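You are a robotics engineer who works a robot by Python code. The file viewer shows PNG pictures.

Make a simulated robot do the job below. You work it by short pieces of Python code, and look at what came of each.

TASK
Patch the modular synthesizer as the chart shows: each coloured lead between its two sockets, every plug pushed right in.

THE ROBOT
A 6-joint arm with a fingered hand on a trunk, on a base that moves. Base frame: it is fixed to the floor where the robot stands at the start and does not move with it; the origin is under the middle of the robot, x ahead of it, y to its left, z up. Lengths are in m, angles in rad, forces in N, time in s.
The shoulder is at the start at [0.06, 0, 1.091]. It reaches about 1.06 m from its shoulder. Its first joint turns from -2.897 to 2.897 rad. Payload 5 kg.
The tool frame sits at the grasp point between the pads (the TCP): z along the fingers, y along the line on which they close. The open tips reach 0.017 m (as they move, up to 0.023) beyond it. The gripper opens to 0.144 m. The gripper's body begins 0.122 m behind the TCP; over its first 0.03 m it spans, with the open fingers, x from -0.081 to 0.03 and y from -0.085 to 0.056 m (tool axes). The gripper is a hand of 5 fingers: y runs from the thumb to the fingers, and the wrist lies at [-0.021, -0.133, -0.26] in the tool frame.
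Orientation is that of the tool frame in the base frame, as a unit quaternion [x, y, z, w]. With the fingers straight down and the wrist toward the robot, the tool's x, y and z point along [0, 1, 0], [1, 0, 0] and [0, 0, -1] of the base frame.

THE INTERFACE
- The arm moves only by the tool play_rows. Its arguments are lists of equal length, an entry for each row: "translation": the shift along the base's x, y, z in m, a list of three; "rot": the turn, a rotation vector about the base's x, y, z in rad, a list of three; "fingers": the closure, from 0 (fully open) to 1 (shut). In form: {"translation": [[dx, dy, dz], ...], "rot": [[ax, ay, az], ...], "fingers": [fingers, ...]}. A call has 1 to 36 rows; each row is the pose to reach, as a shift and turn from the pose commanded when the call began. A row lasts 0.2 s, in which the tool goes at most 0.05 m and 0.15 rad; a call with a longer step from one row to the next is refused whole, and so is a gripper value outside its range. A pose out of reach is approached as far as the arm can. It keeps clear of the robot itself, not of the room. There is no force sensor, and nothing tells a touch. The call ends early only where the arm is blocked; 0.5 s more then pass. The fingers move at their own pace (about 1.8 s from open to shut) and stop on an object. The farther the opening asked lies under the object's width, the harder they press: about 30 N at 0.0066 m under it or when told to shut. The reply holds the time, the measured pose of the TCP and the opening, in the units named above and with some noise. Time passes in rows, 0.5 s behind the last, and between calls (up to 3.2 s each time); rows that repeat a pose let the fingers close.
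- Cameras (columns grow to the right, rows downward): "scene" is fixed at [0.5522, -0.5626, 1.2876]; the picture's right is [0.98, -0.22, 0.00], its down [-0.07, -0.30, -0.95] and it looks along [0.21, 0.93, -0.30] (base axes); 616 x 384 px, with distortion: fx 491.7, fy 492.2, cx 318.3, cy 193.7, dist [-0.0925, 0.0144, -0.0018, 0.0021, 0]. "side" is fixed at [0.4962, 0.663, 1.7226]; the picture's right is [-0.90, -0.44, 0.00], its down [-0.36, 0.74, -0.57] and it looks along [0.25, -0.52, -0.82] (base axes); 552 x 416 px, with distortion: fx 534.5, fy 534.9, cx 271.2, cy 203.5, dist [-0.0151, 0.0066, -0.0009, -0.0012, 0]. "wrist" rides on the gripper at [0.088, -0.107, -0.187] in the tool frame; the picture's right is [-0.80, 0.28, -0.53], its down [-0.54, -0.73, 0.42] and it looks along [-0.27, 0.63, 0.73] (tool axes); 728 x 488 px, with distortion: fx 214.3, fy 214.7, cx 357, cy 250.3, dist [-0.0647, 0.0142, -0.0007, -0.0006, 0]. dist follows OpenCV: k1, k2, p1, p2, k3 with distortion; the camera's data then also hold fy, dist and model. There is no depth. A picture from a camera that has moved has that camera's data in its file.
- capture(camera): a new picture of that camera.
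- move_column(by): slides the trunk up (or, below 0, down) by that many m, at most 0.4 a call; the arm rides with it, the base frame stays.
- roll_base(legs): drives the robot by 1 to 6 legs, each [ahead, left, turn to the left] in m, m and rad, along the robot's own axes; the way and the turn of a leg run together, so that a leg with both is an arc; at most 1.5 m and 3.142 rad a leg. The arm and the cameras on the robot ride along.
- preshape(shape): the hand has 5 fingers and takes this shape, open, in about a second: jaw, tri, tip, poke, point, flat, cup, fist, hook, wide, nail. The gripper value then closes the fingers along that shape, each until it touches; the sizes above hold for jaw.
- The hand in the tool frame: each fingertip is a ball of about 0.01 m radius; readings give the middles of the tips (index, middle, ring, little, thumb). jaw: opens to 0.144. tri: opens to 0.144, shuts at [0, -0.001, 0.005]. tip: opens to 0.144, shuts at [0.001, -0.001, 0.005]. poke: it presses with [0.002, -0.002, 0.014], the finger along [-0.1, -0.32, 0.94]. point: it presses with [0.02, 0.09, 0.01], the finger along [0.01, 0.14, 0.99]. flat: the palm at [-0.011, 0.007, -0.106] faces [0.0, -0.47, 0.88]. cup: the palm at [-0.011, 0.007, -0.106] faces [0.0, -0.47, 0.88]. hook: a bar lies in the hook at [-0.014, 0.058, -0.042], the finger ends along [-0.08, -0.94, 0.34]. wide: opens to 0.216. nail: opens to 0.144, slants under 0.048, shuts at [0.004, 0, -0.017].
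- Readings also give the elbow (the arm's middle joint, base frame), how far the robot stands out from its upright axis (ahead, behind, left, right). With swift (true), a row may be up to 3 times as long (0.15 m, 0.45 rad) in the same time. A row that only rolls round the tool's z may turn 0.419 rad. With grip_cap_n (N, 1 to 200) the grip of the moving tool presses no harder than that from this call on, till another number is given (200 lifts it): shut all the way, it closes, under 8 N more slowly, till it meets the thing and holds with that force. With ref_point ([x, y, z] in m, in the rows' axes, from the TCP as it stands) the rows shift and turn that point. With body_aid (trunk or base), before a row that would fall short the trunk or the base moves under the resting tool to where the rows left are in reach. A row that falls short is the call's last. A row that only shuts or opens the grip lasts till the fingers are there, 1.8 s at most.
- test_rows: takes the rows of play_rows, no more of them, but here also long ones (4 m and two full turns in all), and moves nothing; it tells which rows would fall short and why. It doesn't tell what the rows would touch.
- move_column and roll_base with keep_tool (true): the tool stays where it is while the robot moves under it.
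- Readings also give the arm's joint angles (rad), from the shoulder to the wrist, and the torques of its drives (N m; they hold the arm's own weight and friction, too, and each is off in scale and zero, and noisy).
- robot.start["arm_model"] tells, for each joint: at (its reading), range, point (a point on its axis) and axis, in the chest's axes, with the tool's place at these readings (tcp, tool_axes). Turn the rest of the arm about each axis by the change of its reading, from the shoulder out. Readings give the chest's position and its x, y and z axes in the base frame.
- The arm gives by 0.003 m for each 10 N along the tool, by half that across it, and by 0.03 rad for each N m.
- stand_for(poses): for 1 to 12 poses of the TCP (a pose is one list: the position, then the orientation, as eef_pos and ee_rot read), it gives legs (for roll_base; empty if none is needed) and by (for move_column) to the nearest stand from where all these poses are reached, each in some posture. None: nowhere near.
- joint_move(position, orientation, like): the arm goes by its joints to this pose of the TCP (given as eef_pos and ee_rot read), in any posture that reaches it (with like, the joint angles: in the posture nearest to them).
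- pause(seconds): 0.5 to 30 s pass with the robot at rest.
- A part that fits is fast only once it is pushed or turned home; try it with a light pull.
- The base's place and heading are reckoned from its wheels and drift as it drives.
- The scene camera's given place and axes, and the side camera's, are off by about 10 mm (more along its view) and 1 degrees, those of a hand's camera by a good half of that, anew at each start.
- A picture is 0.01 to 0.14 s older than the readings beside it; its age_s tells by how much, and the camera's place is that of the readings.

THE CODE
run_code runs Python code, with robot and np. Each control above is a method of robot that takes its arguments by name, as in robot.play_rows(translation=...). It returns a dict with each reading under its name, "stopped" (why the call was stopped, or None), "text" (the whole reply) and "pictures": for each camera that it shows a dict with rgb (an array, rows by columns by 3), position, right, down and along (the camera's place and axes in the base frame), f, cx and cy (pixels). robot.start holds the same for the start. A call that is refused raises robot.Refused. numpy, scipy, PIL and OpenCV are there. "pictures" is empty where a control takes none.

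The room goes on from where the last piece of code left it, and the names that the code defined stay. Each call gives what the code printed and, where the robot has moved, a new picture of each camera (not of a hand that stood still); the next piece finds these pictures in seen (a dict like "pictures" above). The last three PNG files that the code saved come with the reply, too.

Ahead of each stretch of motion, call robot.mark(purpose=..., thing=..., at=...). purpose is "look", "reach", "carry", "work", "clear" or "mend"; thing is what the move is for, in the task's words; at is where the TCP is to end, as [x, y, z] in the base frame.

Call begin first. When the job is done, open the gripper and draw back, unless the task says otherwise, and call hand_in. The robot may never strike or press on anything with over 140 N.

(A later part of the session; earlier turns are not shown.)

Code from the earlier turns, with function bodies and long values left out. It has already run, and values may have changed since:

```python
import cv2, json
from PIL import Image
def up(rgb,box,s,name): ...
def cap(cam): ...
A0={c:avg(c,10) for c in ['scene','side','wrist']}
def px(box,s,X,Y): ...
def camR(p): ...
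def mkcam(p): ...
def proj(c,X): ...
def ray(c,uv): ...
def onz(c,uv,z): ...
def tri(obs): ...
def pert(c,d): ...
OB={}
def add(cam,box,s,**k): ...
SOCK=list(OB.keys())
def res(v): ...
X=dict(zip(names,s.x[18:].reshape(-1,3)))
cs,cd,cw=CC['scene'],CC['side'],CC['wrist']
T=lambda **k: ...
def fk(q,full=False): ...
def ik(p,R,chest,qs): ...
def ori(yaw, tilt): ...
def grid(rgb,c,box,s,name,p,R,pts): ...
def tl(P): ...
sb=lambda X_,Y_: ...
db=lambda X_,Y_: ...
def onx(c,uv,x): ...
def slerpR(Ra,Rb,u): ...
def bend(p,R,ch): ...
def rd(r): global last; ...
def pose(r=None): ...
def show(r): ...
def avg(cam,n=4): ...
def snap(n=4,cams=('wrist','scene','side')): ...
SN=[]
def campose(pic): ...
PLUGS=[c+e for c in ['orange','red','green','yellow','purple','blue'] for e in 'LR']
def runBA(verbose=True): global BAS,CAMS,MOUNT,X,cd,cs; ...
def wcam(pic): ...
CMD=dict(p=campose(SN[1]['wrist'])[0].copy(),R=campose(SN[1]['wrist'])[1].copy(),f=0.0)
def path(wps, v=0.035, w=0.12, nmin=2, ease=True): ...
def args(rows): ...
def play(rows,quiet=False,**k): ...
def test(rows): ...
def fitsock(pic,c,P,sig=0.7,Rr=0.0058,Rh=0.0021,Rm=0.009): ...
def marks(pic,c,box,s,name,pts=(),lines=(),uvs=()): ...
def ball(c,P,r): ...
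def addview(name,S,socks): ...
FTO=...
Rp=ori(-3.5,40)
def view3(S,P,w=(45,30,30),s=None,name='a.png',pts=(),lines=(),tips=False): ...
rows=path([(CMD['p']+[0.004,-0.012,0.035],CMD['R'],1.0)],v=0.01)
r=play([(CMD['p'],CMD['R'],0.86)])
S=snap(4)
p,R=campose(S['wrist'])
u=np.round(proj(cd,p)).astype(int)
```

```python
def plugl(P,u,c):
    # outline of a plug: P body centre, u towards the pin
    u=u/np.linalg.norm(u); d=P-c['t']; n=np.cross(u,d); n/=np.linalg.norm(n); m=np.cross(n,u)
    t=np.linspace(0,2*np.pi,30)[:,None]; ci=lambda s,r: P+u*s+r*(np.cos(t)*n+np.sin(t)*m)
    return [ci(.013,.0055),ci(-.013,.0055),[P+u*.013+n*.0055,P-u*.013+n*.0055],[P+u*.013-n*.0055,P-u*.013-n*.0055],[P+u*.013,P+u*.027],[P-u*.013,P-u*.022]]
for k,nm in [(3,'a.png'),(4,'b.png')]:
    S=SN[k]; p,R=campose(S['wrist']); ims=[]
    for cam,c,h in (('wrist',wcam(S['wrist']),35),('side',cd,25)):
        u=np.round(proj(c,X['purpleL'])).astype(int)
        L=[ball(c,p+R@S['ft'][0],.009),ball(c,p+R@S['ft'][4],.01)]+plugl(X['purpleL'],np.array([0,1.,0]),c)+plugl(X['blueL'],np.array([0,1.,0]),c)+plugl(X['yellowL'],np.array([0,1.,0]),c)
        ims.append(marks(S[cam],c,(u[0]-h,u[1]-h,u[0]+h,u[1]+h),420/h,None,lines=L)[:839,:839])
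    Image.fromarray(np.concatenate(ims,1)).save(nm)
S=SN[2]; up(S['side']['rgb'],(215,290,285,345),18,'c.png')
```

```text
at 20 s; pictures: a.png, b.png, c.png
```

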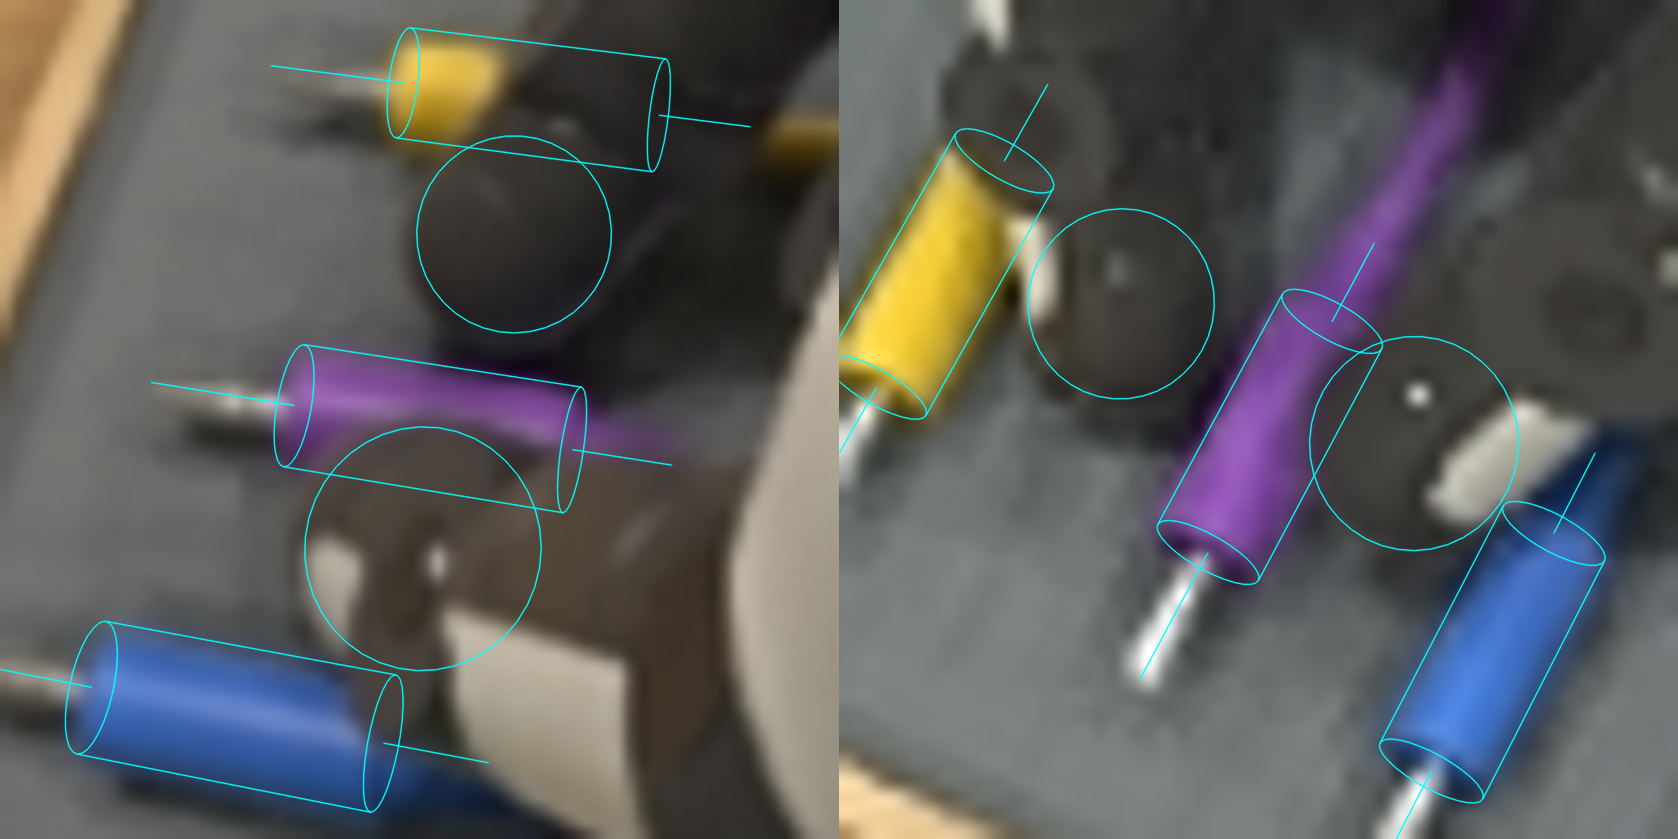

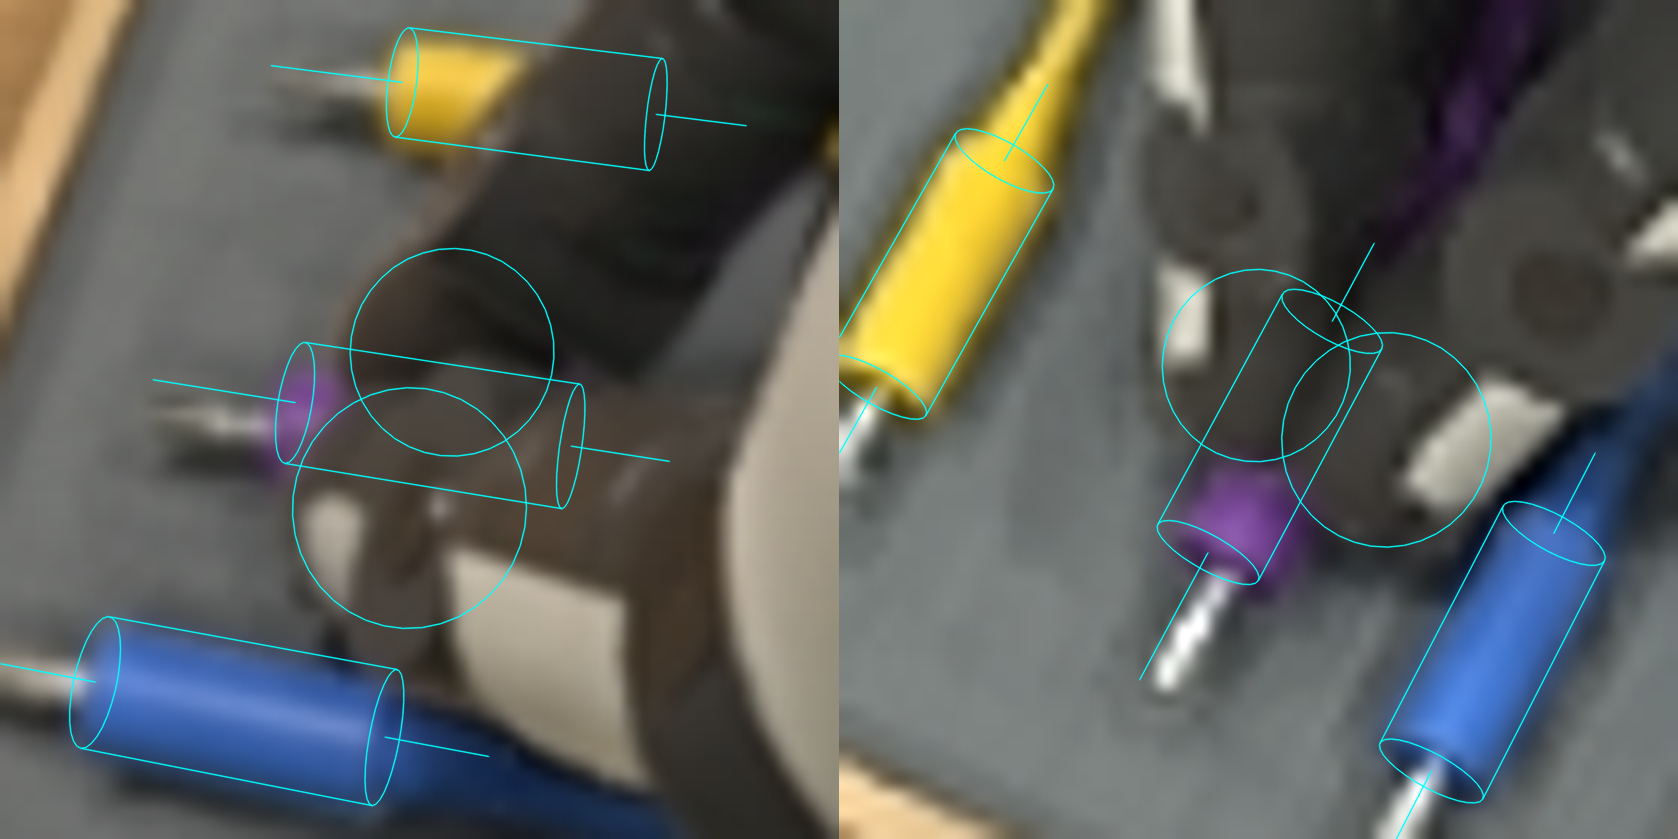

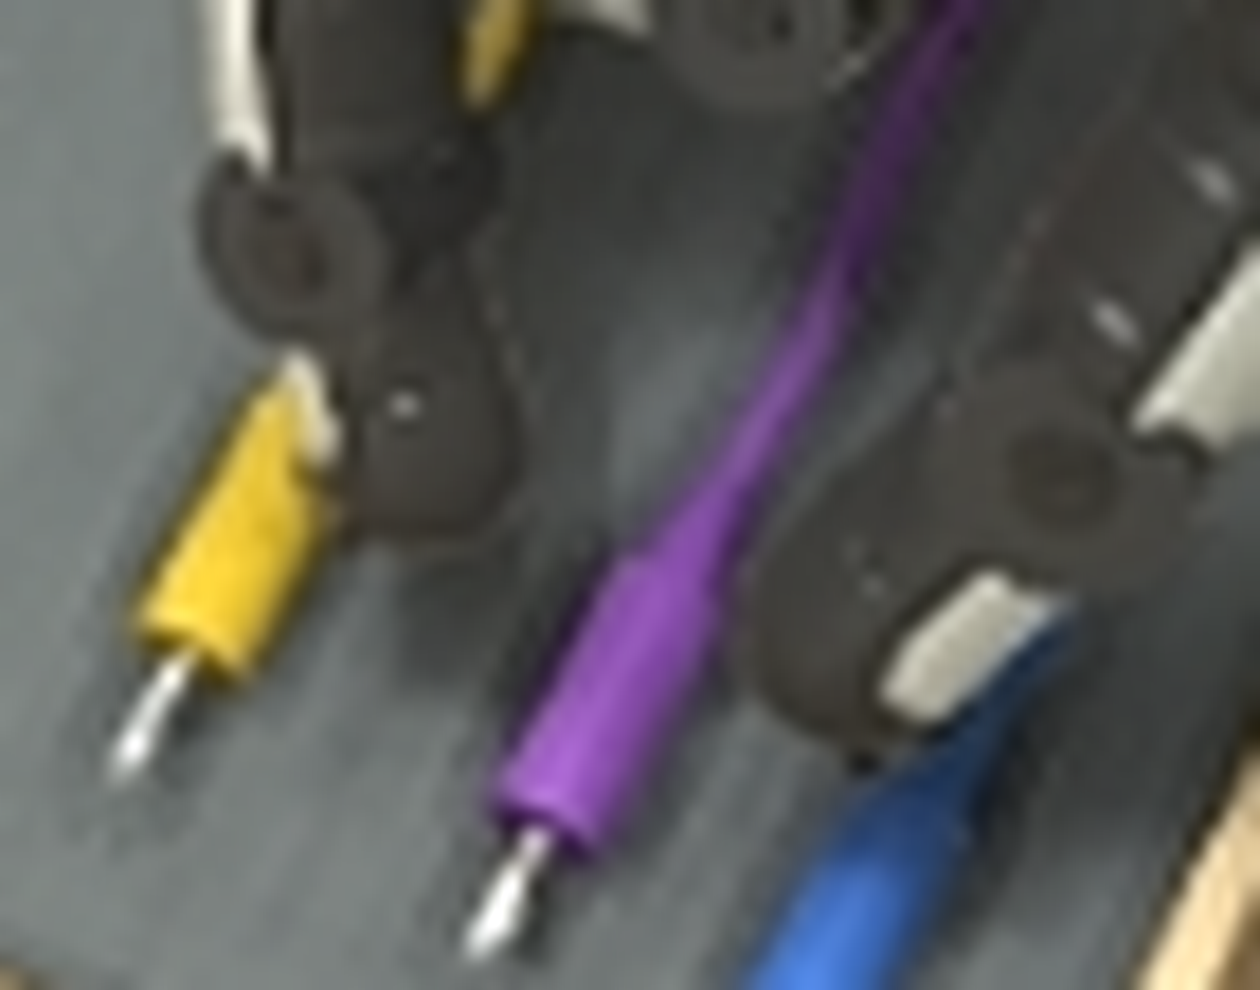

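```python
S=SN[-1]; p,R=campose(S['wrist']); u=np.round(proj(cd,p)).astype(int); bx=(u[0]-45,u[1]-60)
def onxt(c,uv,x,p,R):
    d=R.T@ray(c,uv); o=R.T@(c['t']-p); return o+d*(x-o[0])/d[0]
for n,a,x in [('iDIP',(282,490),.007+.009),('iPIP',(200,228),.010+.010),('tIP',(928,773),.005+.011),('tMCP',(1130,480),.008),('mDIP',(632,425),-.013+.009),('inail',(468,665),.006),('tnail',(628,748),.006),('itip',(450,577),.0041)]:
    print(n,onxt(cd,px(bx,12,*a),x,p,R))
cW=wcam(S['wrist'])
for n,a,b in [('tIP',(928,773),(235,1010)),('mDIP',(632,425),(655,470)),('inail',(468,665),(385,460))]:
    print(n,R.T@(tri([(cd,px(bx,12,*a)),(cW,px((320,240),10,*b))])-p))
g=S['wrist']['f32']; im=np.clip((g/255)**0.5*255,0,255).astype(np.uint8); up(im,(340,260,390,330),16,'a.png')
g=S['side']['f32']; im=np.clip((g/255)**0.55*255,0,255).astype(np.uint8); up(im,(bx[0]+15,bx[1]+30,bx[0]+90,bx[1]+75),18,'b.png')
up(SN[2]['side']['rgb'],(290,170,400,280),10,'c.png')
```

```text
iDIP [ 0.016   0.0395 -0.0226]
iPIP [ 0.02    0.0604 -0.0528]
tIP [ 0.016  -0.0535 -0.03  ]
tMCP [ 0.008  -0.0621 -0.075 ]
mDIP [-0.004   0.0038 -0.0439]
inail [ 0.006   0.0107 -0.007 ]
tnail [ 0.006  -0.0135 -0.0073]
itip [ 0.0041  0.0176 -0.0162]
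tIP [ 0.0111 -0.0524 -0.0274]
mDIP [-0.0051  0.0037 -0.043 ]
inail [ 0.0046  0.0114 -0.0064]
at 20 s; pictures: a.png, b.png, c.png
```

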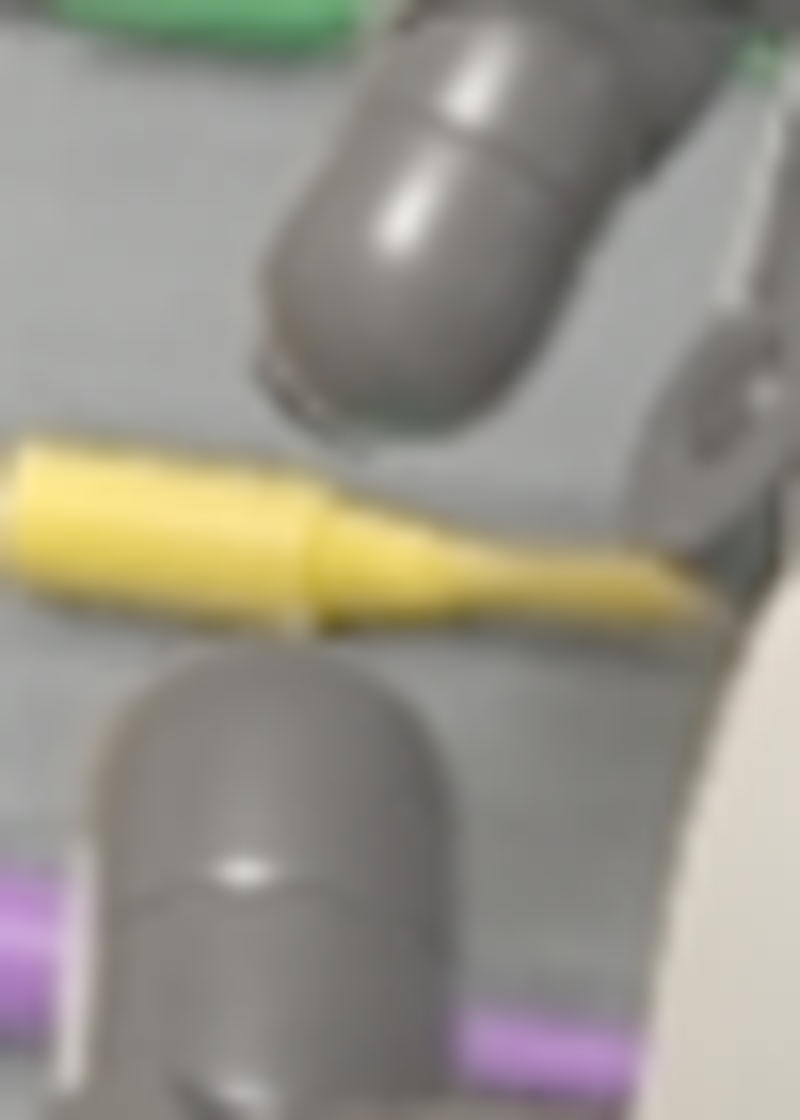

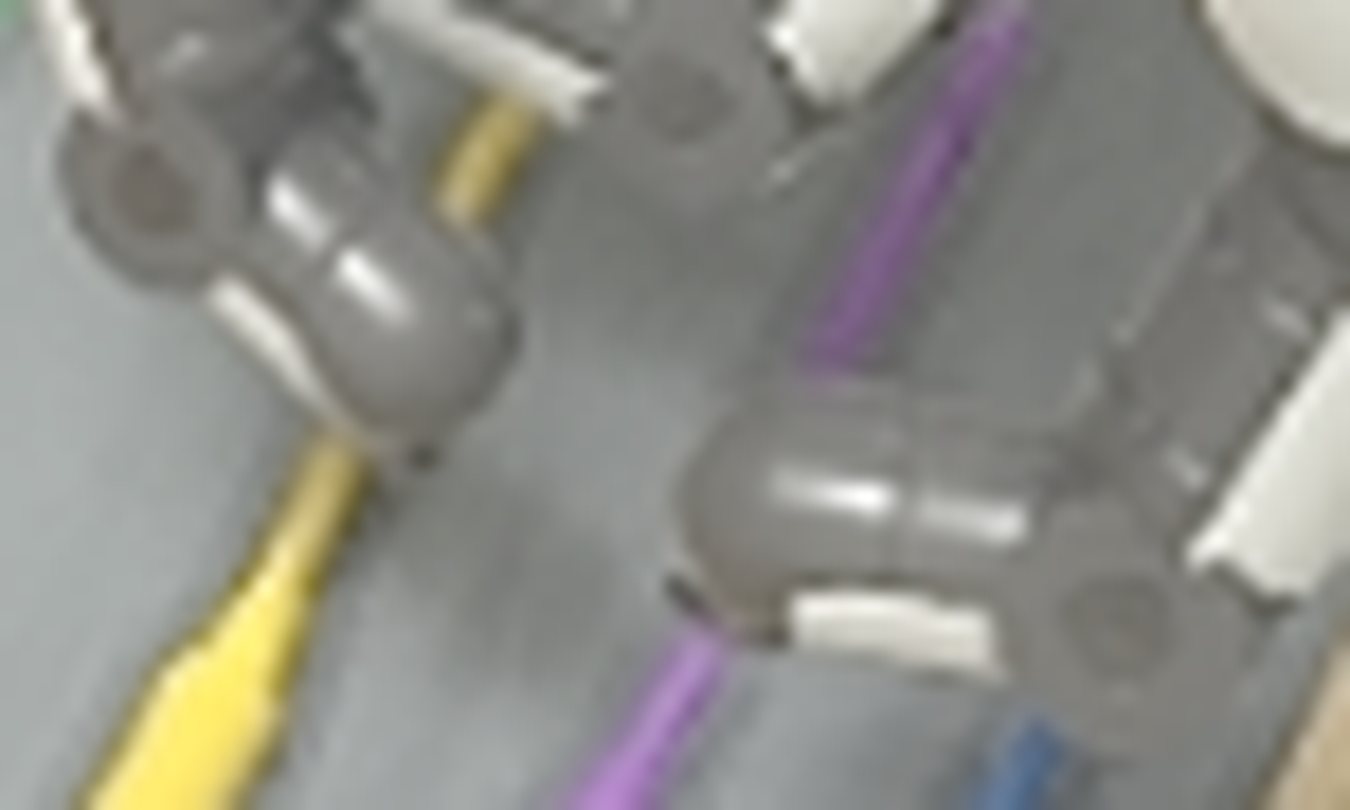

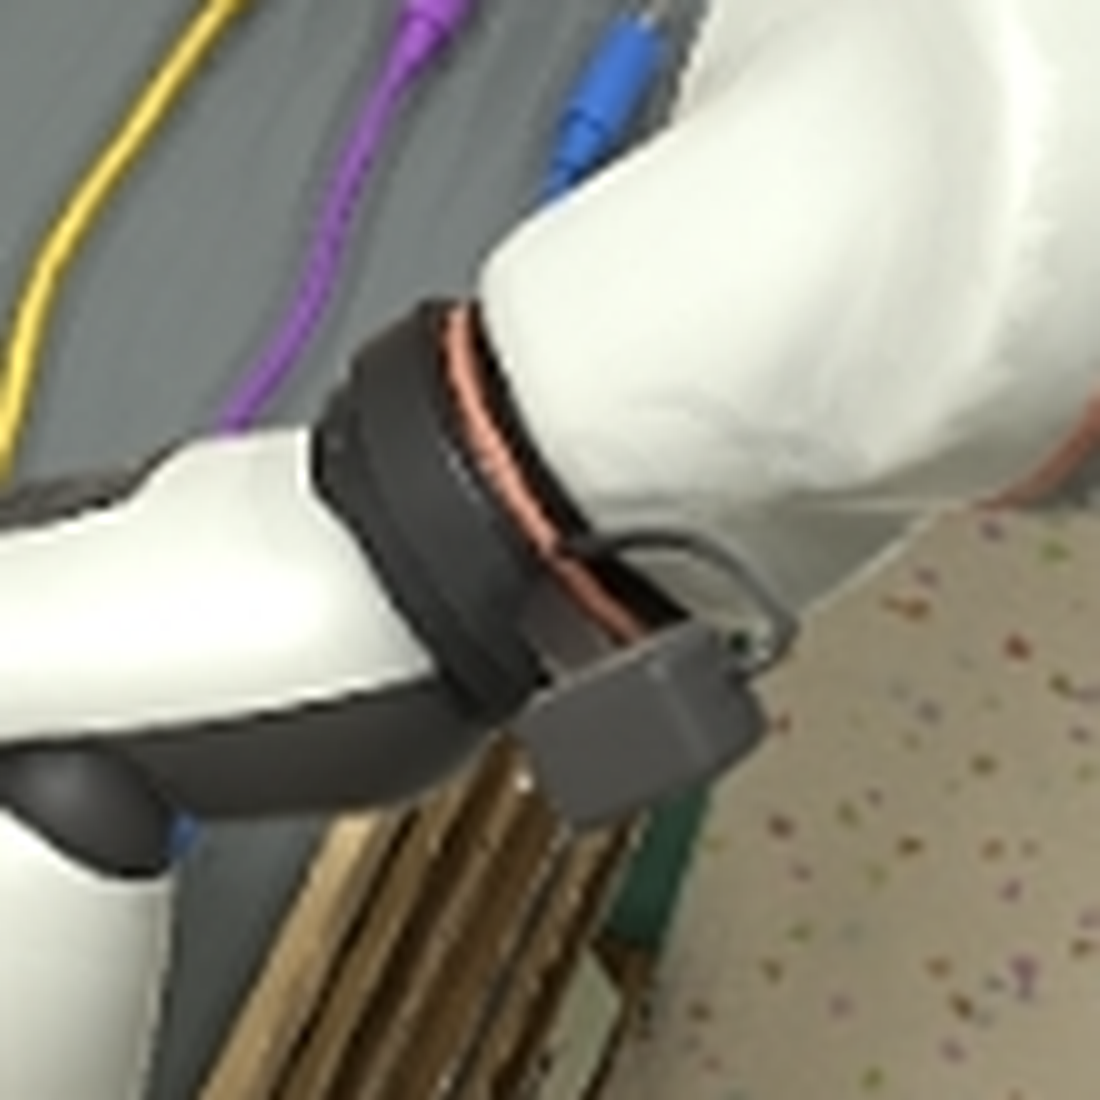

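```python
COL=dict(purple=(150,70,185),blue=(60,115,215),yellow=(240,200,40),green=(65,170,80),red=(225,60,55),orange=(245,125,40))
def colmap(pic,col,box=None):
    g=pic['f32'] if box is None else pic['f32'][box[1]:box[3],box[0]:box[2]]
    o=g-g.mean(2,keepdims=True); h=np.array(COL[col],float); hm=h.mean(); h=h-hm; sat=np.linalg.norm(h)/hm; h/=np.linalg.norm(h)
    a=o@h; cosv=a/(np.linalg.norm(o,axis=2)+3)
    lo=0.93 if col in('red','orange','yellow') else 0.7
    return np.clip(a/(g.mean(2)+12)/sat*1.15,0,1)*np.clip((cosv-lo+0.1)/0.1,0,1)
PROF=[(-.022,.0024,-.013,.0042),(-.013,.0055,.013,.0055)]
def sil(c,P,u,box,prof=PROF,ss=4,sig=0.8):
    n=np.cross(u,[0.31,0.53,0.79]); n/=np.linalg.norm(n); m=np.cross(n,u); t=np.linspace(0,2*np.pi,20,endpoint=False)[:,None]; ci=np.cos(t)*n+np.sin(t)*m
    H,W=box[3]-box[1],box[2]-box[0]; im=np.zeros((H*ss,W*ss),np.uint8)
    for s0,r0,s1,r1 in prof:
        q=(proj(c,np.r_[P+u*s0+r0*ci,P+u*s1+r1*ci])+0.5-np.array(box[:2]))*ss-0.5
        cv2.fillConvexPoly(im,np.round(cv2.convexHull(q.astype(np.float32))[:,0]*256).astype(np.int32),255,cv2.LINE_AA,8)
    return cv2.GaussianBlur(im.astype(np.float32)/255,(0,0),sig*ss).reshape(H,ss,W,ss).mean((1,3))
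def boxof(c,P,h=0.034):
    uv=proj(c,P); r_=int(c['f']*h/((P-c['t'])@c['R'][:,2])*1.3)+3; return (int(uv[0])-r_,int(uv[1])-r_,int(uv[0])+r_,int(uv[1])+r_)
def lsq(f,x0,step,it=12):
    x=np.array(x0,float); step=np.array(step,float)
    for k in range(it):
        r0=f(x); J=np.stack([(f(x+step*e)-f(x-step*e))/2 for e in np.eye(len(x))],1)
        d=np.linalg.solve(J.T@J+1e-4*np.eye(len(x)),-J.T@r0); d=np.clip(d,-4,4); x=x+d*step
        if np.abs(d).max()<0.03: break
    return x,f(x)
def shiftfit(pic,c,col,P,u):
    b=boxof(c,P); m=colmap(pic,col,b); w=(sil(c,P,u,b,[(-.017,.009,.018,.009)])>0.3)
    def f(x):
        cc=dict(c); cc['cx']=c['cx']+x[0]; cc['cy']=c['cy']+x[1]; s=sil(cc,P,u,b)[w]; return s*(s@m[w])/(s@s)-m[w]
    x,r_=lsq(f,[0,0],[.3,.3]); return proj(c,P)+x,np.sqrt((r_**2).mean())
def matfit(col,P,yaw,views,z=None):
    # yaw: direction of the pin, degrees from +x
    x=np.array([P[0],P[1],np.radians(yaw)]); z=P[2] if z is None else z
    for rep in range(2):
        P_=np.array([x[0],x[1],z]); u=np.array([np.cos(x[2]),np.sin(x[2]),0]); D=[]
        for pic,c in views:
            b=boxof(c,P_); D.append((c,b,colmap(pic,col,b),sil(c,P_,u,b,[(-.021,.009,.019,.009)])>0.3))
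        def f(x):
            o=[]
            for c,b,m,w in D:
                s=sil(c,np.array([x[0],x[1],z]),np.array([np.cos(x[2]),np.sin(x[2]),0]),b)[w]; o.append(s*(s@m[w])/(s@s)-m[w])
            return np.concatenate(o)
        x,r_=lsq(f,x,[.0004,.0004,.03])
    return np.array([x[0],x[1],z]),np.degrees(x[2]),np.sqrt((r_**2).mean())
for vn,pic,c in [('side',A0['side'],cd),('scene',A0['scene'],cs),('wrist',A0['wrist'],CAMS['wrist']),('s0',SN[0]['wrist'],CAMS['s0']),('s1',SN[1]['wrist'],CAMS['s1']),('s2',SN[2]['wrist'],CAMS['s2'])]:
    dd=[]
    for n in PLUGS:
        if vn in OB[n]:
            uv,e=shiftfit(pic,c,n[:-1],X[n],np.array([0,1. if n[-1]=='L' else -1,0])); dd.append(np.r_[uv-OB[n][vn],e])
            if np.abs(dd[-1][:2]).max()<1: OB[n][vn]=uv
    print(vn,np.mean(dd,0),np.std(dd,0))
for vn,k,pl in [('s3',3,['blueL','redR','orangeR']),('s6',6,['yellowL','redR'])]:
    addview(vn,SN[k],[n for n in SOCK if not(k==6 and n in('oRAMP','oPULSE','oSINE','oSQUARE'))]); c=wcam(SN[k]['wrist'])
    for n in pl:
        uv,e=shiftfit(SN[k]['wrist'],c,n[:-1],X[n],np.array([0,1. if n[-1]=='L' else -1,0])); print(vn,n,uv-proj(c,X[n]),e)
        if e<0.15: OB[n][vn]=uv
FTO+=[('s6','w',SN[6]['ft'][0],px((320,240),10,455,385),.5),('s6','w',SN[6]['ft'][4],px((320,240),10,368,712),.5)]
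runBA()
print(matfit('purple',X['purpleL'],90,[(SN[6]['side'],cd)]))
print(matfit('purple',X['purpleL'],90,[(A0['side'],cd)]))
```

```text
side [0.132  0.4404 0.07  ] [0.4025 0.7408 0.0165]
scene [-0.2208 -0.0783  0.124 ] [0.7005 1.4212 0.0396]
wrist [0.1042 0.3285 0.0893] [0.8099 0.5261 0.0449]
s0 [-0.1956  0.1196  0.0681] [0.8614 0.2592 0.0252]
s1 [-0.5422 -0.0362  0.0712] [1.1597 0.5855 0.0319]
s2 [ 0.7525 -0.1321  0.1441] [0. 0. 0.]
s3 blueL [0.4815 1.3215] 0.17152808552564802
s3 redR [-4.2121  0.67  ] 0.24557043151263924
s3 orangeR [-3.3926  0.5619] 0.21966186199723683
s6 yellowL [1.8664 0.6767] 0.0843643544647804
s6 redR [ 0.115  -0.2245] 0.23825787106680887
cost 46.49900527907192 482
[[-0.005  -0.0056 -0.0115  0.0079 -0.0053  0.0085]
 [ 0.003  -0.0006 -0.0065 -0.0108  0.0029 -0.0035]
 [ 0.0025 -0.0026  0.0042 -0.0062  0.0018  0.0042]] [-0.0019 -0.0016  0.0004]
mount sd [0.0005 0.0005 0.0008 0.0019 0.0019 0.0023]
{'wrist': array([-0.    , -0.    , -0.0002, -0.0001, -0.0006,  0.0001]), 's0': array([-0.0002, -0.0004,  0.0002, -0.0013,  0.0001, -0.0008]), 's1': array([ 0.0007,  0.    ,  0.0003,  0.0027, -0.0015,  0.0012]), 's2': array([-0.0002, -0.0001, -0.0006, -0.0009,  0.0024, -0.0007]), 's3': array([ 0.0002, -0.0003,  0.0001, -0.0005,  0.0006,  0.0004]), 's6': array([-0.0003,  0.0011,  0.0001,  0.0009, -0.0001,  0.0001])}
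oPITCH [0.8701 0.4021 0.9417] [0.0008 0.0006 0.0007]
oCURVE [0.871  0.1757 0.9417] [0.0008 0.0009 0.0007]
iLEVEL [0.9115 0.0196 0.9417] [0.0011 0.0013 0.0007]
redL [0.7987 0.3947 0.8986] [0.0008 0.0007 0.0008]
purpleL [0.6637 0.3884 0.8992] [0.0006 0.0006 0.0008]
blueL [0.6349 0.3972 0.899 ] [0.0006 0.0006 0.0008]
purpleR [0.664  0.0175 0.899 ] [0.0011 0.0012 0.0008]
side rms 0.18; scene rms 0.21; wrist rms 0.23; s0 rms 0.19; s1 rms 0.15; s2 rms 0.16; s3 rms 0.08; s6 rms 0.08; [[-0.7, -0.1], [0.8, -0.6], [0.2, 0.1], [0.6, -0.6], [0.0, -0.0], [-0.6, 0.2], [-0.2, 0.6], [-0.3, -0.0], [-0.0, -0.3], [-0.4, -0.0], [-0.1, -0.2], [-0.0, 0.1], [-0.2, -0.1]]
(array([0.663 , 0.3879, 0.8992]), np.float64(89.81166387432738), np.float64(0.09324790170588784))
(array([0.6634, 0.3876, 0.8992]), np.float64(89.47140432071932), np.float64(0.08069438182589814))
at 20 s; pictures: none, as the robot has not moved
```

```python
rowsI=[]
for pic,c,n in [(SN[6]['wrist'],CAMS['s6'],'yellowL'),(SN[1]['wrist'],CAMS['s1'],'purpleL'),(A0['side'],cd,'purpleL'),(A0['scene'],cs,'greenR')]:
    u=np.round(proj(c,X[n])).astype(int); b=(u[0]-26,u[1]-26,u[0]+26,u[1]+26); ud=np.array([0,1. if n[-1]=='L' else -1,0])
    g=pic['f32'][b[1]:b[3],b[0]:b[2]]; o=g-g.mean(2,keepdims=True); h=np.array(COL[n[:-1]],float); h-=h.mean(); h/=np.linalg.norm(h); a=np.clip(o@h,0,None); a/=a.max()
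    z=lambda m: np.repeat(cv2.resize((m*255).astype(np.uint8),(416,416),interpolation=cv2.INTER_CUBIC)[...,None],3,2)
    rowsI.append(np.concatenate([marks(pic,c,b,8,None,lines=plugl(X[n],ud,c)),z(colmap(pic,n[:-1],b)),z(a),z(sil(c,X[n],ud,b))],1))
Image.fromarray(np.concatenate(rowsI,0)).save('a.png')
```

```text
at 20 s; pictures: a.png
```

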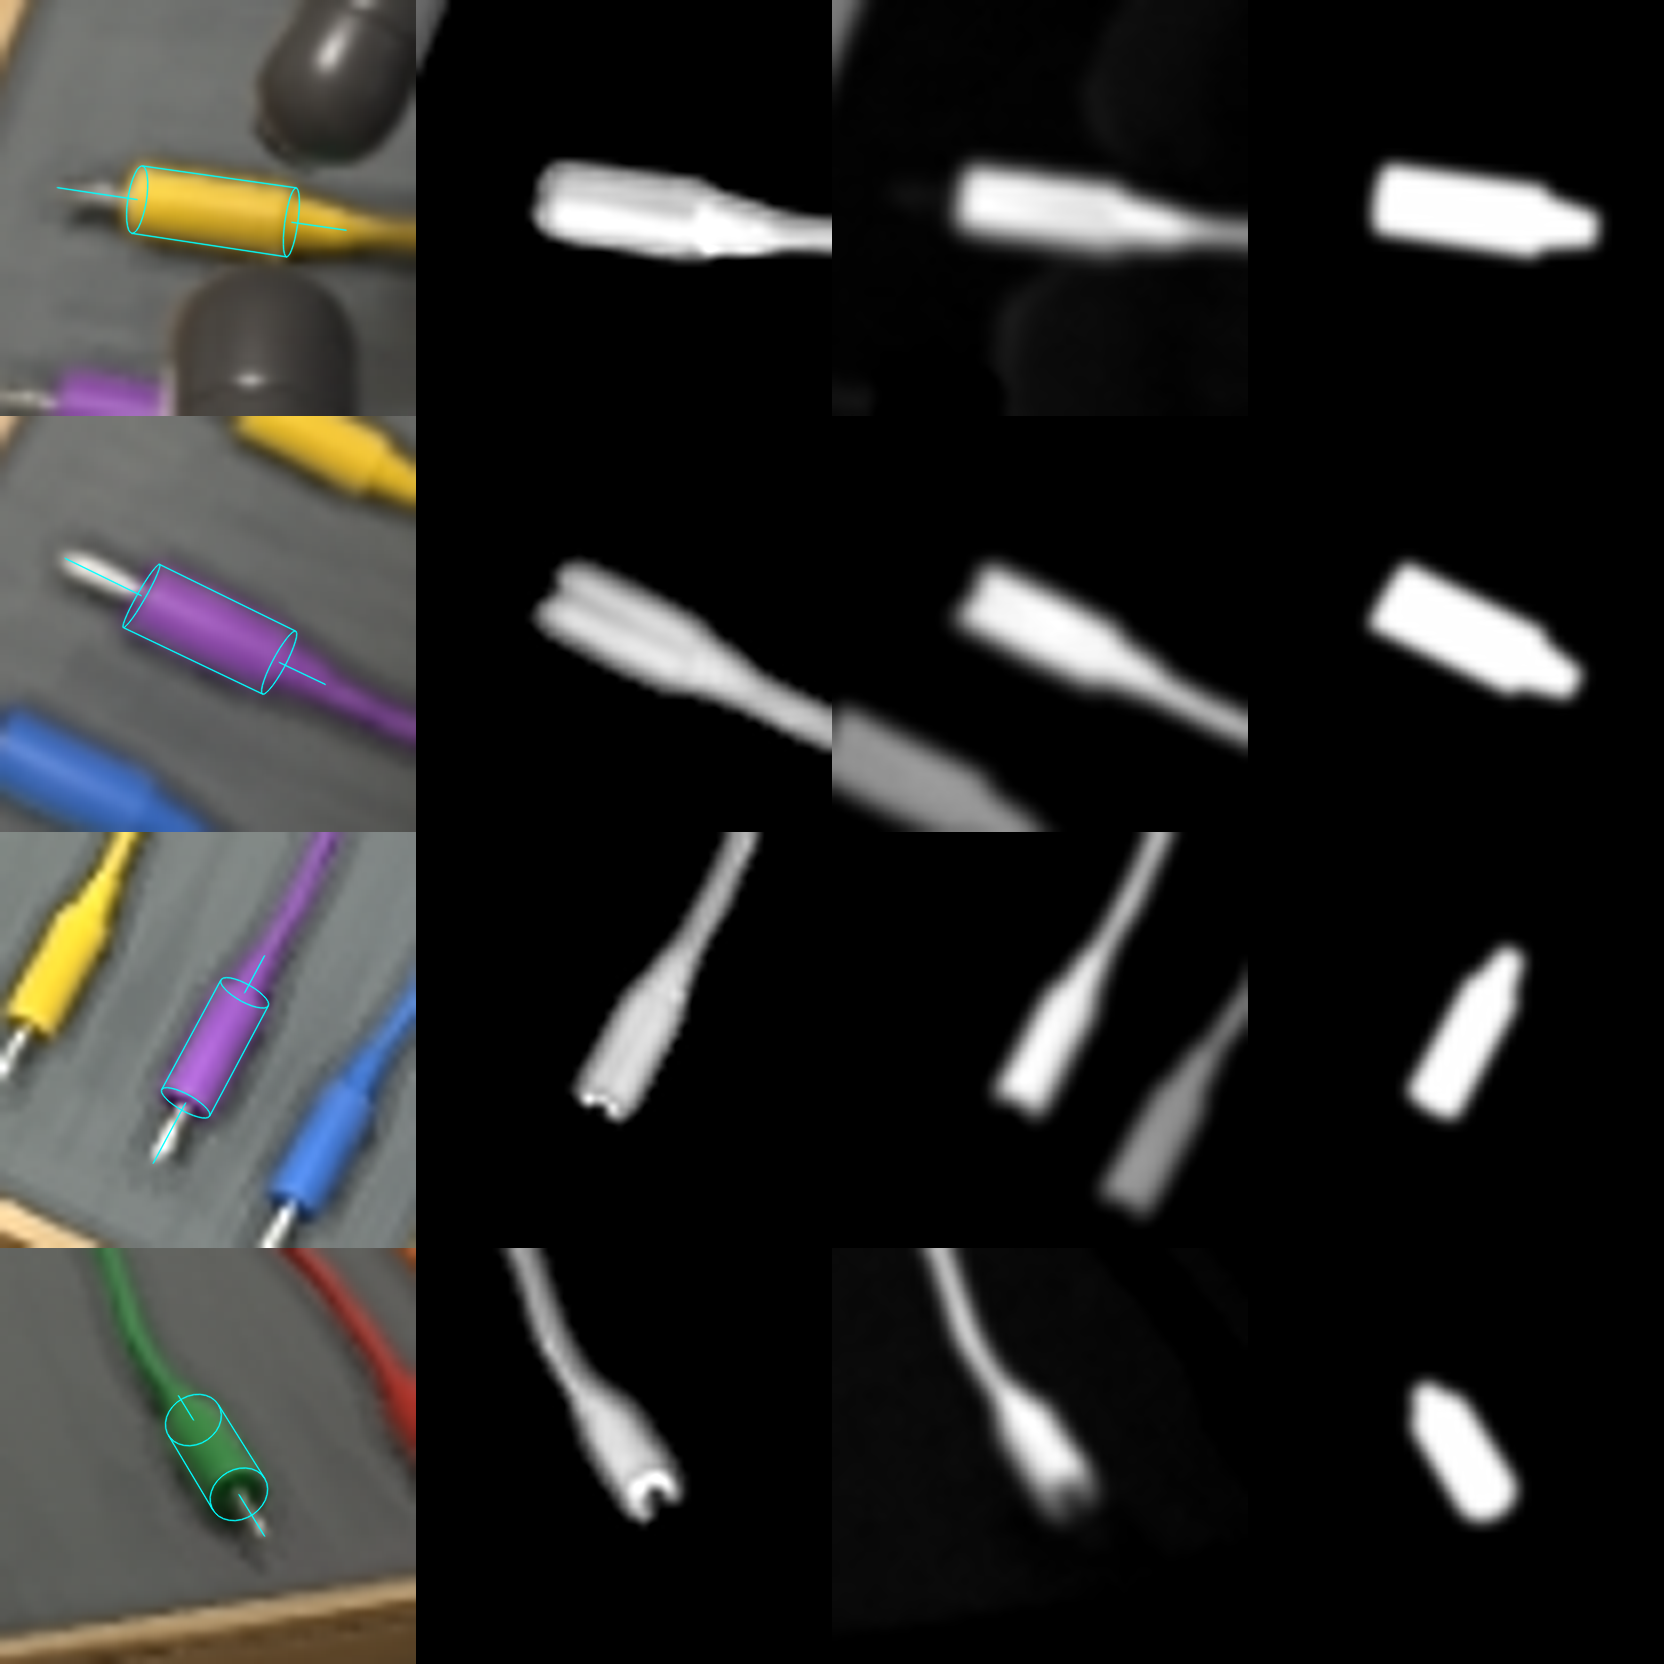

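```python
PROF[:]=[(-.036,.0021,-.022,.0022),(-.022,.0024,-.013,.0040),(-.013,.0055,.013,.0055)]
for vn,pic,c in [('side',A0['side'],cd),('scene',A0['scene'],cs),('wrist',A0['wrist'],CAMS['wrist']),('s0',SN[0]['wrist'],CAMS['s0']),('s1',SN[1]['wrist'],CAMS['s1']),('s2',SN[2]['wrist'],CAMS['s2']),('s6',SN[6]['wrist'],CAMS['s6'])]:
    dd=[]
    for n in PLUGS:
        if vn in OB[n]:
            uv,e=shiftfit(pic,c,n[:-1],X[n],np.array([0,1. if n[-1]=='L' else -1,0])); dd.append(np.r_[uv-proj(c,X[n]),e])
            if np.abs(dd[-1][:2]).max()<1.2 and e<0.13: OB[n][vn]=uv
    print(vn,np.mean(dd,0),np.std(dd,0))
runBA()
print(matfit('purple',X['purpleL'],90,[(SN[6]['side'],cd)]))
print(matfit('purple',X['purpleL'],90,[(A0['side'],cd)]))
print(matfit('blue',X['blueL'],90,[(SN[6]['side'],cd)]))
```

```text
side [-0.1013  0.503   0.0717] [0.2624 0.4634 0.0177]
scene [-0.2154 -0.2017  0.1061] [0.4811 0.9261 0.0306]
wrist [-0.1657  0.0651  0.0928] [0.3199 0.2713 0.0464]
s0 [-0.2322 -0.1202  0.0709] [0.5527 0.1148 0.0255]
s1 [-0.6649 -0.1963  0.0717] [0.8048 0.2453 0.029 ]
s2 [-0.0801 -0.0329  0.1548] [0. 0. 0.]
s6 [0.2055 0.2816 0.097 ] [0. 0. 0.]
cost 45.51381768759092 482
[[-0.0047 -0.0055 -0.0112  0.0081 -0.0057  0.0087]
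 [ 0.0032  0.0002 -0.0057 -0.0102  0.0026 -0.0035]
 [ 0.0025 -0.0026  0.0043 -0.0063  0.0017  0.0038]] [-0.0018 -0.0005 -0.0005]
mount sd [0.0005 0.0005 0.0008 0.0019 0.0019 0.0023]
{'wrist': array([-0.    , -0.    , -0.0003, -0.0003, -0.0005, -0.    ]), 's0': array([-0.0002, -0.0002,  0.0004, -0.0025,  0.0006, -0.0001]), 's1': array([ 0.0007, -0.0001,  0.0002,  0.0042, -0.0016,  0.0011]), 's2': array([-0.0002, -0.0001, -0.0006, -0.0008,  0.0025, -0.0009]), 's3': array([ 0.0002, -0.0004,  0.0001, -0.0003,  0.0006,  0.0002]), 's6': array([-0.0003,  0.0011,  0.0001,  0.001 , -0.0001, -0.0001])}
oPITCH [0.8699 0.4021 0.9417] [0.0008 0.0006 0.0007]
oCURVE [0.8709 0.1759 0.9417] [0.0008 0.0009 0.0007]
iLEVEL [0.9114 0.0198 0.9417] [0.0011 0.0013 0.0007]
redL [0.7985 0.3947 0.8986] [0.0008 0.0007 0.0008]
purpleL [0.6638 0.3878 0.8985] [0.0006 0.0006 0.0008]
blueL [0.6349 0.3971 0.8989] [0.0006 0.0006 0.0008]
purpleR [0.6641 0.0184 0.8986] [0.0011 0.0012 0.0008]
side rms 0.16; scene rms 0.23; wrist rms 0.17; s0 rms 0.15; s1 rms 0.21; s2 rms 0.16; s3 rms 0.08; s6 rms 0.09; [[-0.6, -0.2], [0.8, -0.5], [0.1, 0.1], [0.5, -0.6], [0.0, -0.1], [-0.6, 0.3], [-0.2, 0.6], [-0.3, -0.0], [0.0, -0.3], [-0.4, -0.0], [-0.1, -0.2], [-0.0, 0.1], [-0.2, -0.1]]
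(array([0.6632, 0.3883, 0.8985]), np.float64(89.81617224300595), np.float64(0.0656969547316869))
(array([0.6635, 0.3878, 0.8985]), np.float64(89.44983346129341), np.float64(0.05920088033417934))
(array([0.6346, 0.397 , 0.8989]), np.float64(87.74751118272131), np.float64(0.07321585581475355))
at 20 s; pictures: none, as the robot has not moved
```

```python
ZP=0.8987; ZM=0.8932
r=rd(robot.preshape(shape='tip')); CMD['f']=0.0
Rp=ori(-3,44)
x,y=0.6648,0.3883-0.003-0.0045
rows=[(CMD['p'],CMD['R'],0.912)]
r=play(rows)
rows=path([([x,y,0.920],Rp,0.912),([x,y,0.9065],Rp,0.912)],v=[0.012,0.006])
r=play(rows); print(r['joint torques'])
S=snap(2,('wrist','side')); print(campose(S['wrist'])[0]); view3(S,X['purpleL'],name='a.png')
r=play([(CMD['p'],CMD['R'],1.0)]*2,grip_cap_n=5); print(r['joint torques'])
S=snap(2,('wrist','side')); print(campose(S['wrist'])[0]); view3(S,X['purpleL'],name='b.png')
```

```text
t 23.3 rows 1 pos [0.6708 0.3702 0.9425] err mm [0.8 0.4 0.5] rot err [ 0.002 -0.001  0.001] open 0.014 idx [0.0022 0.0125 0.0042] thumb [ 0.0016 -0.0144  0.0034] q [0.291, -0.417, 0.0, 2.161, 0.579, 1.133, -0.656] chest [0.1762, 0.2782, 0.8203]
t 25.1 rows 7 pos [0.6658 0.3789 0.9075] err mm [ 1.  -1.9  1. ] rot err [0.001 0.005 0.002] open 0.0148 idx [0.0025 0.0159 0.0048] thumb [ 0.0004 -0.0171  0.0033] q [0.304, -0.407, 0.0, 2.267, 0.719, 1.1, -0.768] chest [0.1761, 0.2782, 0.8204]
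[-0.14, -8.79, -0.39, -16.83, 1.64, 0.14, -0.18]
[0.6632 0.3786 0.9076]
t 26.4 rows 2 pos [0.6658 0.3791 0.9078] err mm [ 1.  -1.7  1.3] rot err [0.001 0.002 0.001] open 0.0 idx [0.0018 0.008  0.0059] thumb [ 0.0025 -0.0132  0.0054] q [0.304, -0.407, 0.0, 2.265, 0.717, 1.101, -0.768] chest [0.176, 0.2782, 0.8203]
[0.07, -9.51, -0.44, -16.11, 1.66, -0.1, -0.24]
[0.6631 0.3789 0.9078]
at 26 s; pictures: scene, wrist, side, a.png, b.png
```

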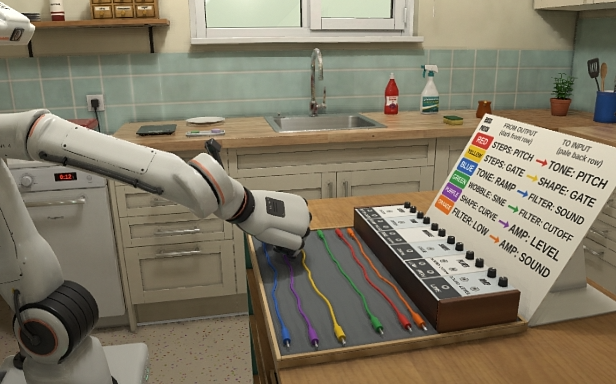

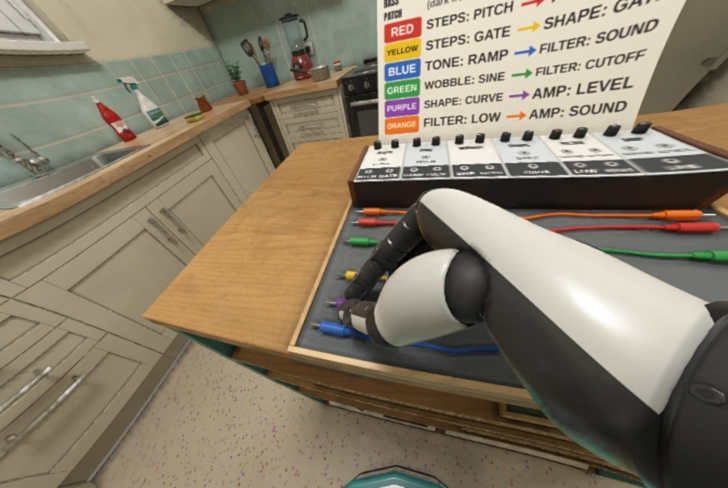

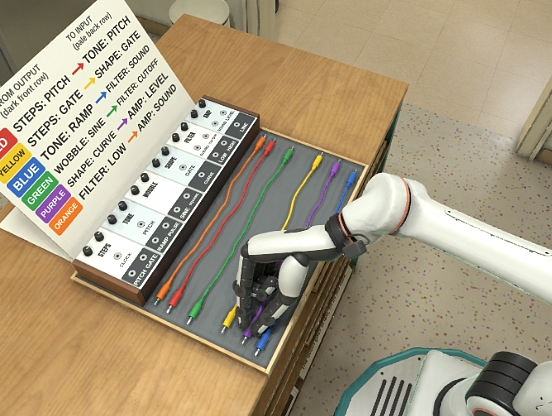

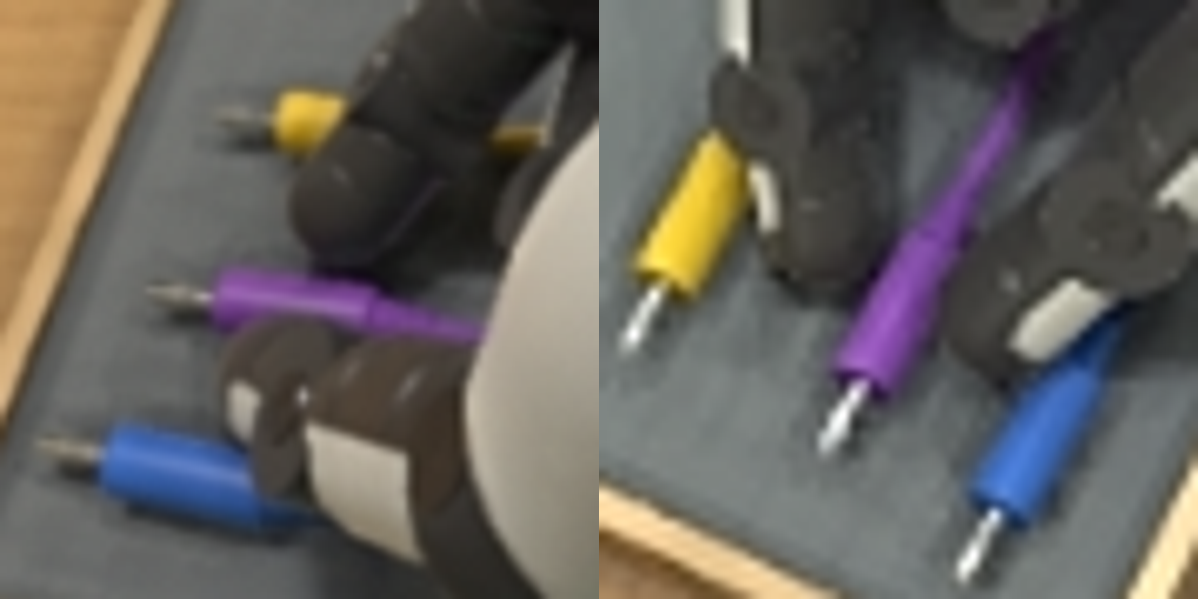

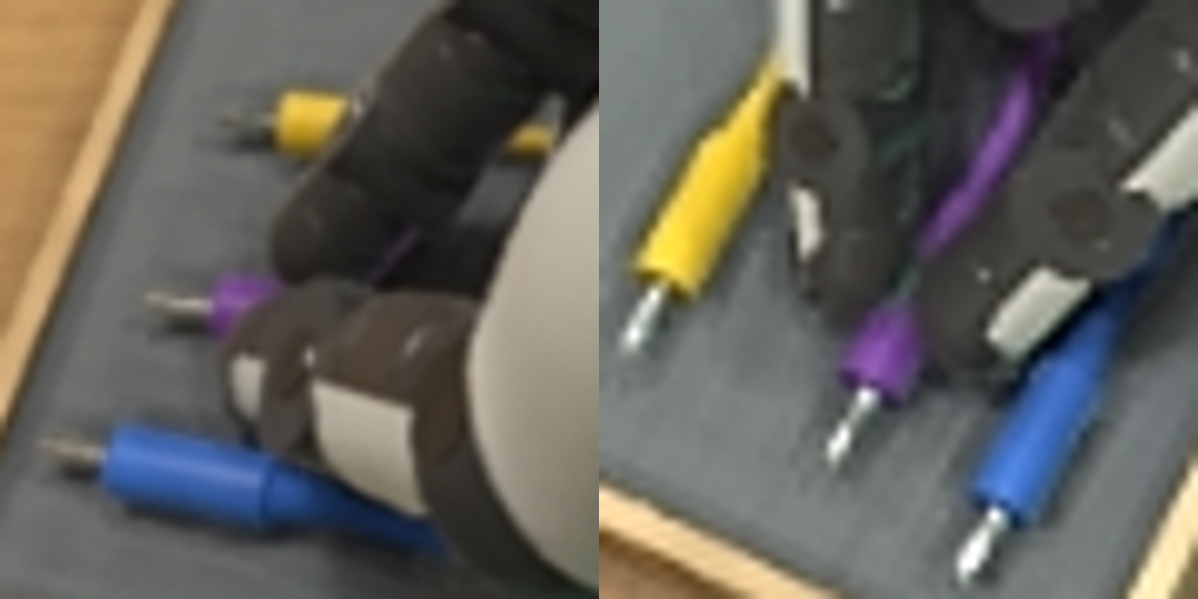

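```python
def gam(pic,g=0.6): return np.clip((pic['f32']/255)**g*255,0,255).astype(np.uint8)
S=snap(6,('wrist','side'))
up(gam(S['side']),(228,295,288,350),20,'a.png')
up(gam(S['wrist']),(320,270,390,335),16,'b.png')
up(gam(SN[-3]['side']),(228,295,288,350),20,'c.png')
print(last['text'])
```

```text
clock: 26.4
eef_pos: [0.6658, 0.3791, 0.9078]
ee_rot: [0.672, 0.638, 0.271, -0.259]
opening: 0.0
shape: tip
fingertips: [[0.0018, 0.008, 0.0059], [-0.0115, -0.0051, -0.0733], [-0.0352, -0.0098, -0.0838], [-0.0512, -0.0106, -0.0928], [0.0025, -0.0132, 0.0054]]
joint angles: [0.304, -0.407, 0.0, 2.265, 0.717, 1.101, -0.768]
joint torques: [0.07, -9.51, -0.44, -16.11, 1.66, -0.1, -0.24]
elbow: [0.1383, 0.3099, 1.1619]
joints allow a turn about the tool's z of: [0.175, -1.571]
trunk travel left (down, up): [-0.23, 0.36]
robot x, y, heading: [0.1765, 0.2805, 0.005]
stands out: [0.546, 0.319, 0.319, 0.319]
chest position: [0.176, 0.2782, 0.8203]
chest axes: [[1.0, 0.0041, 0.0], [-0.0041, 1.0, -0.0003], [0.0, 0.0003, 1.0]]
at 26 s; pictures: a.png, b.png, c.png
```

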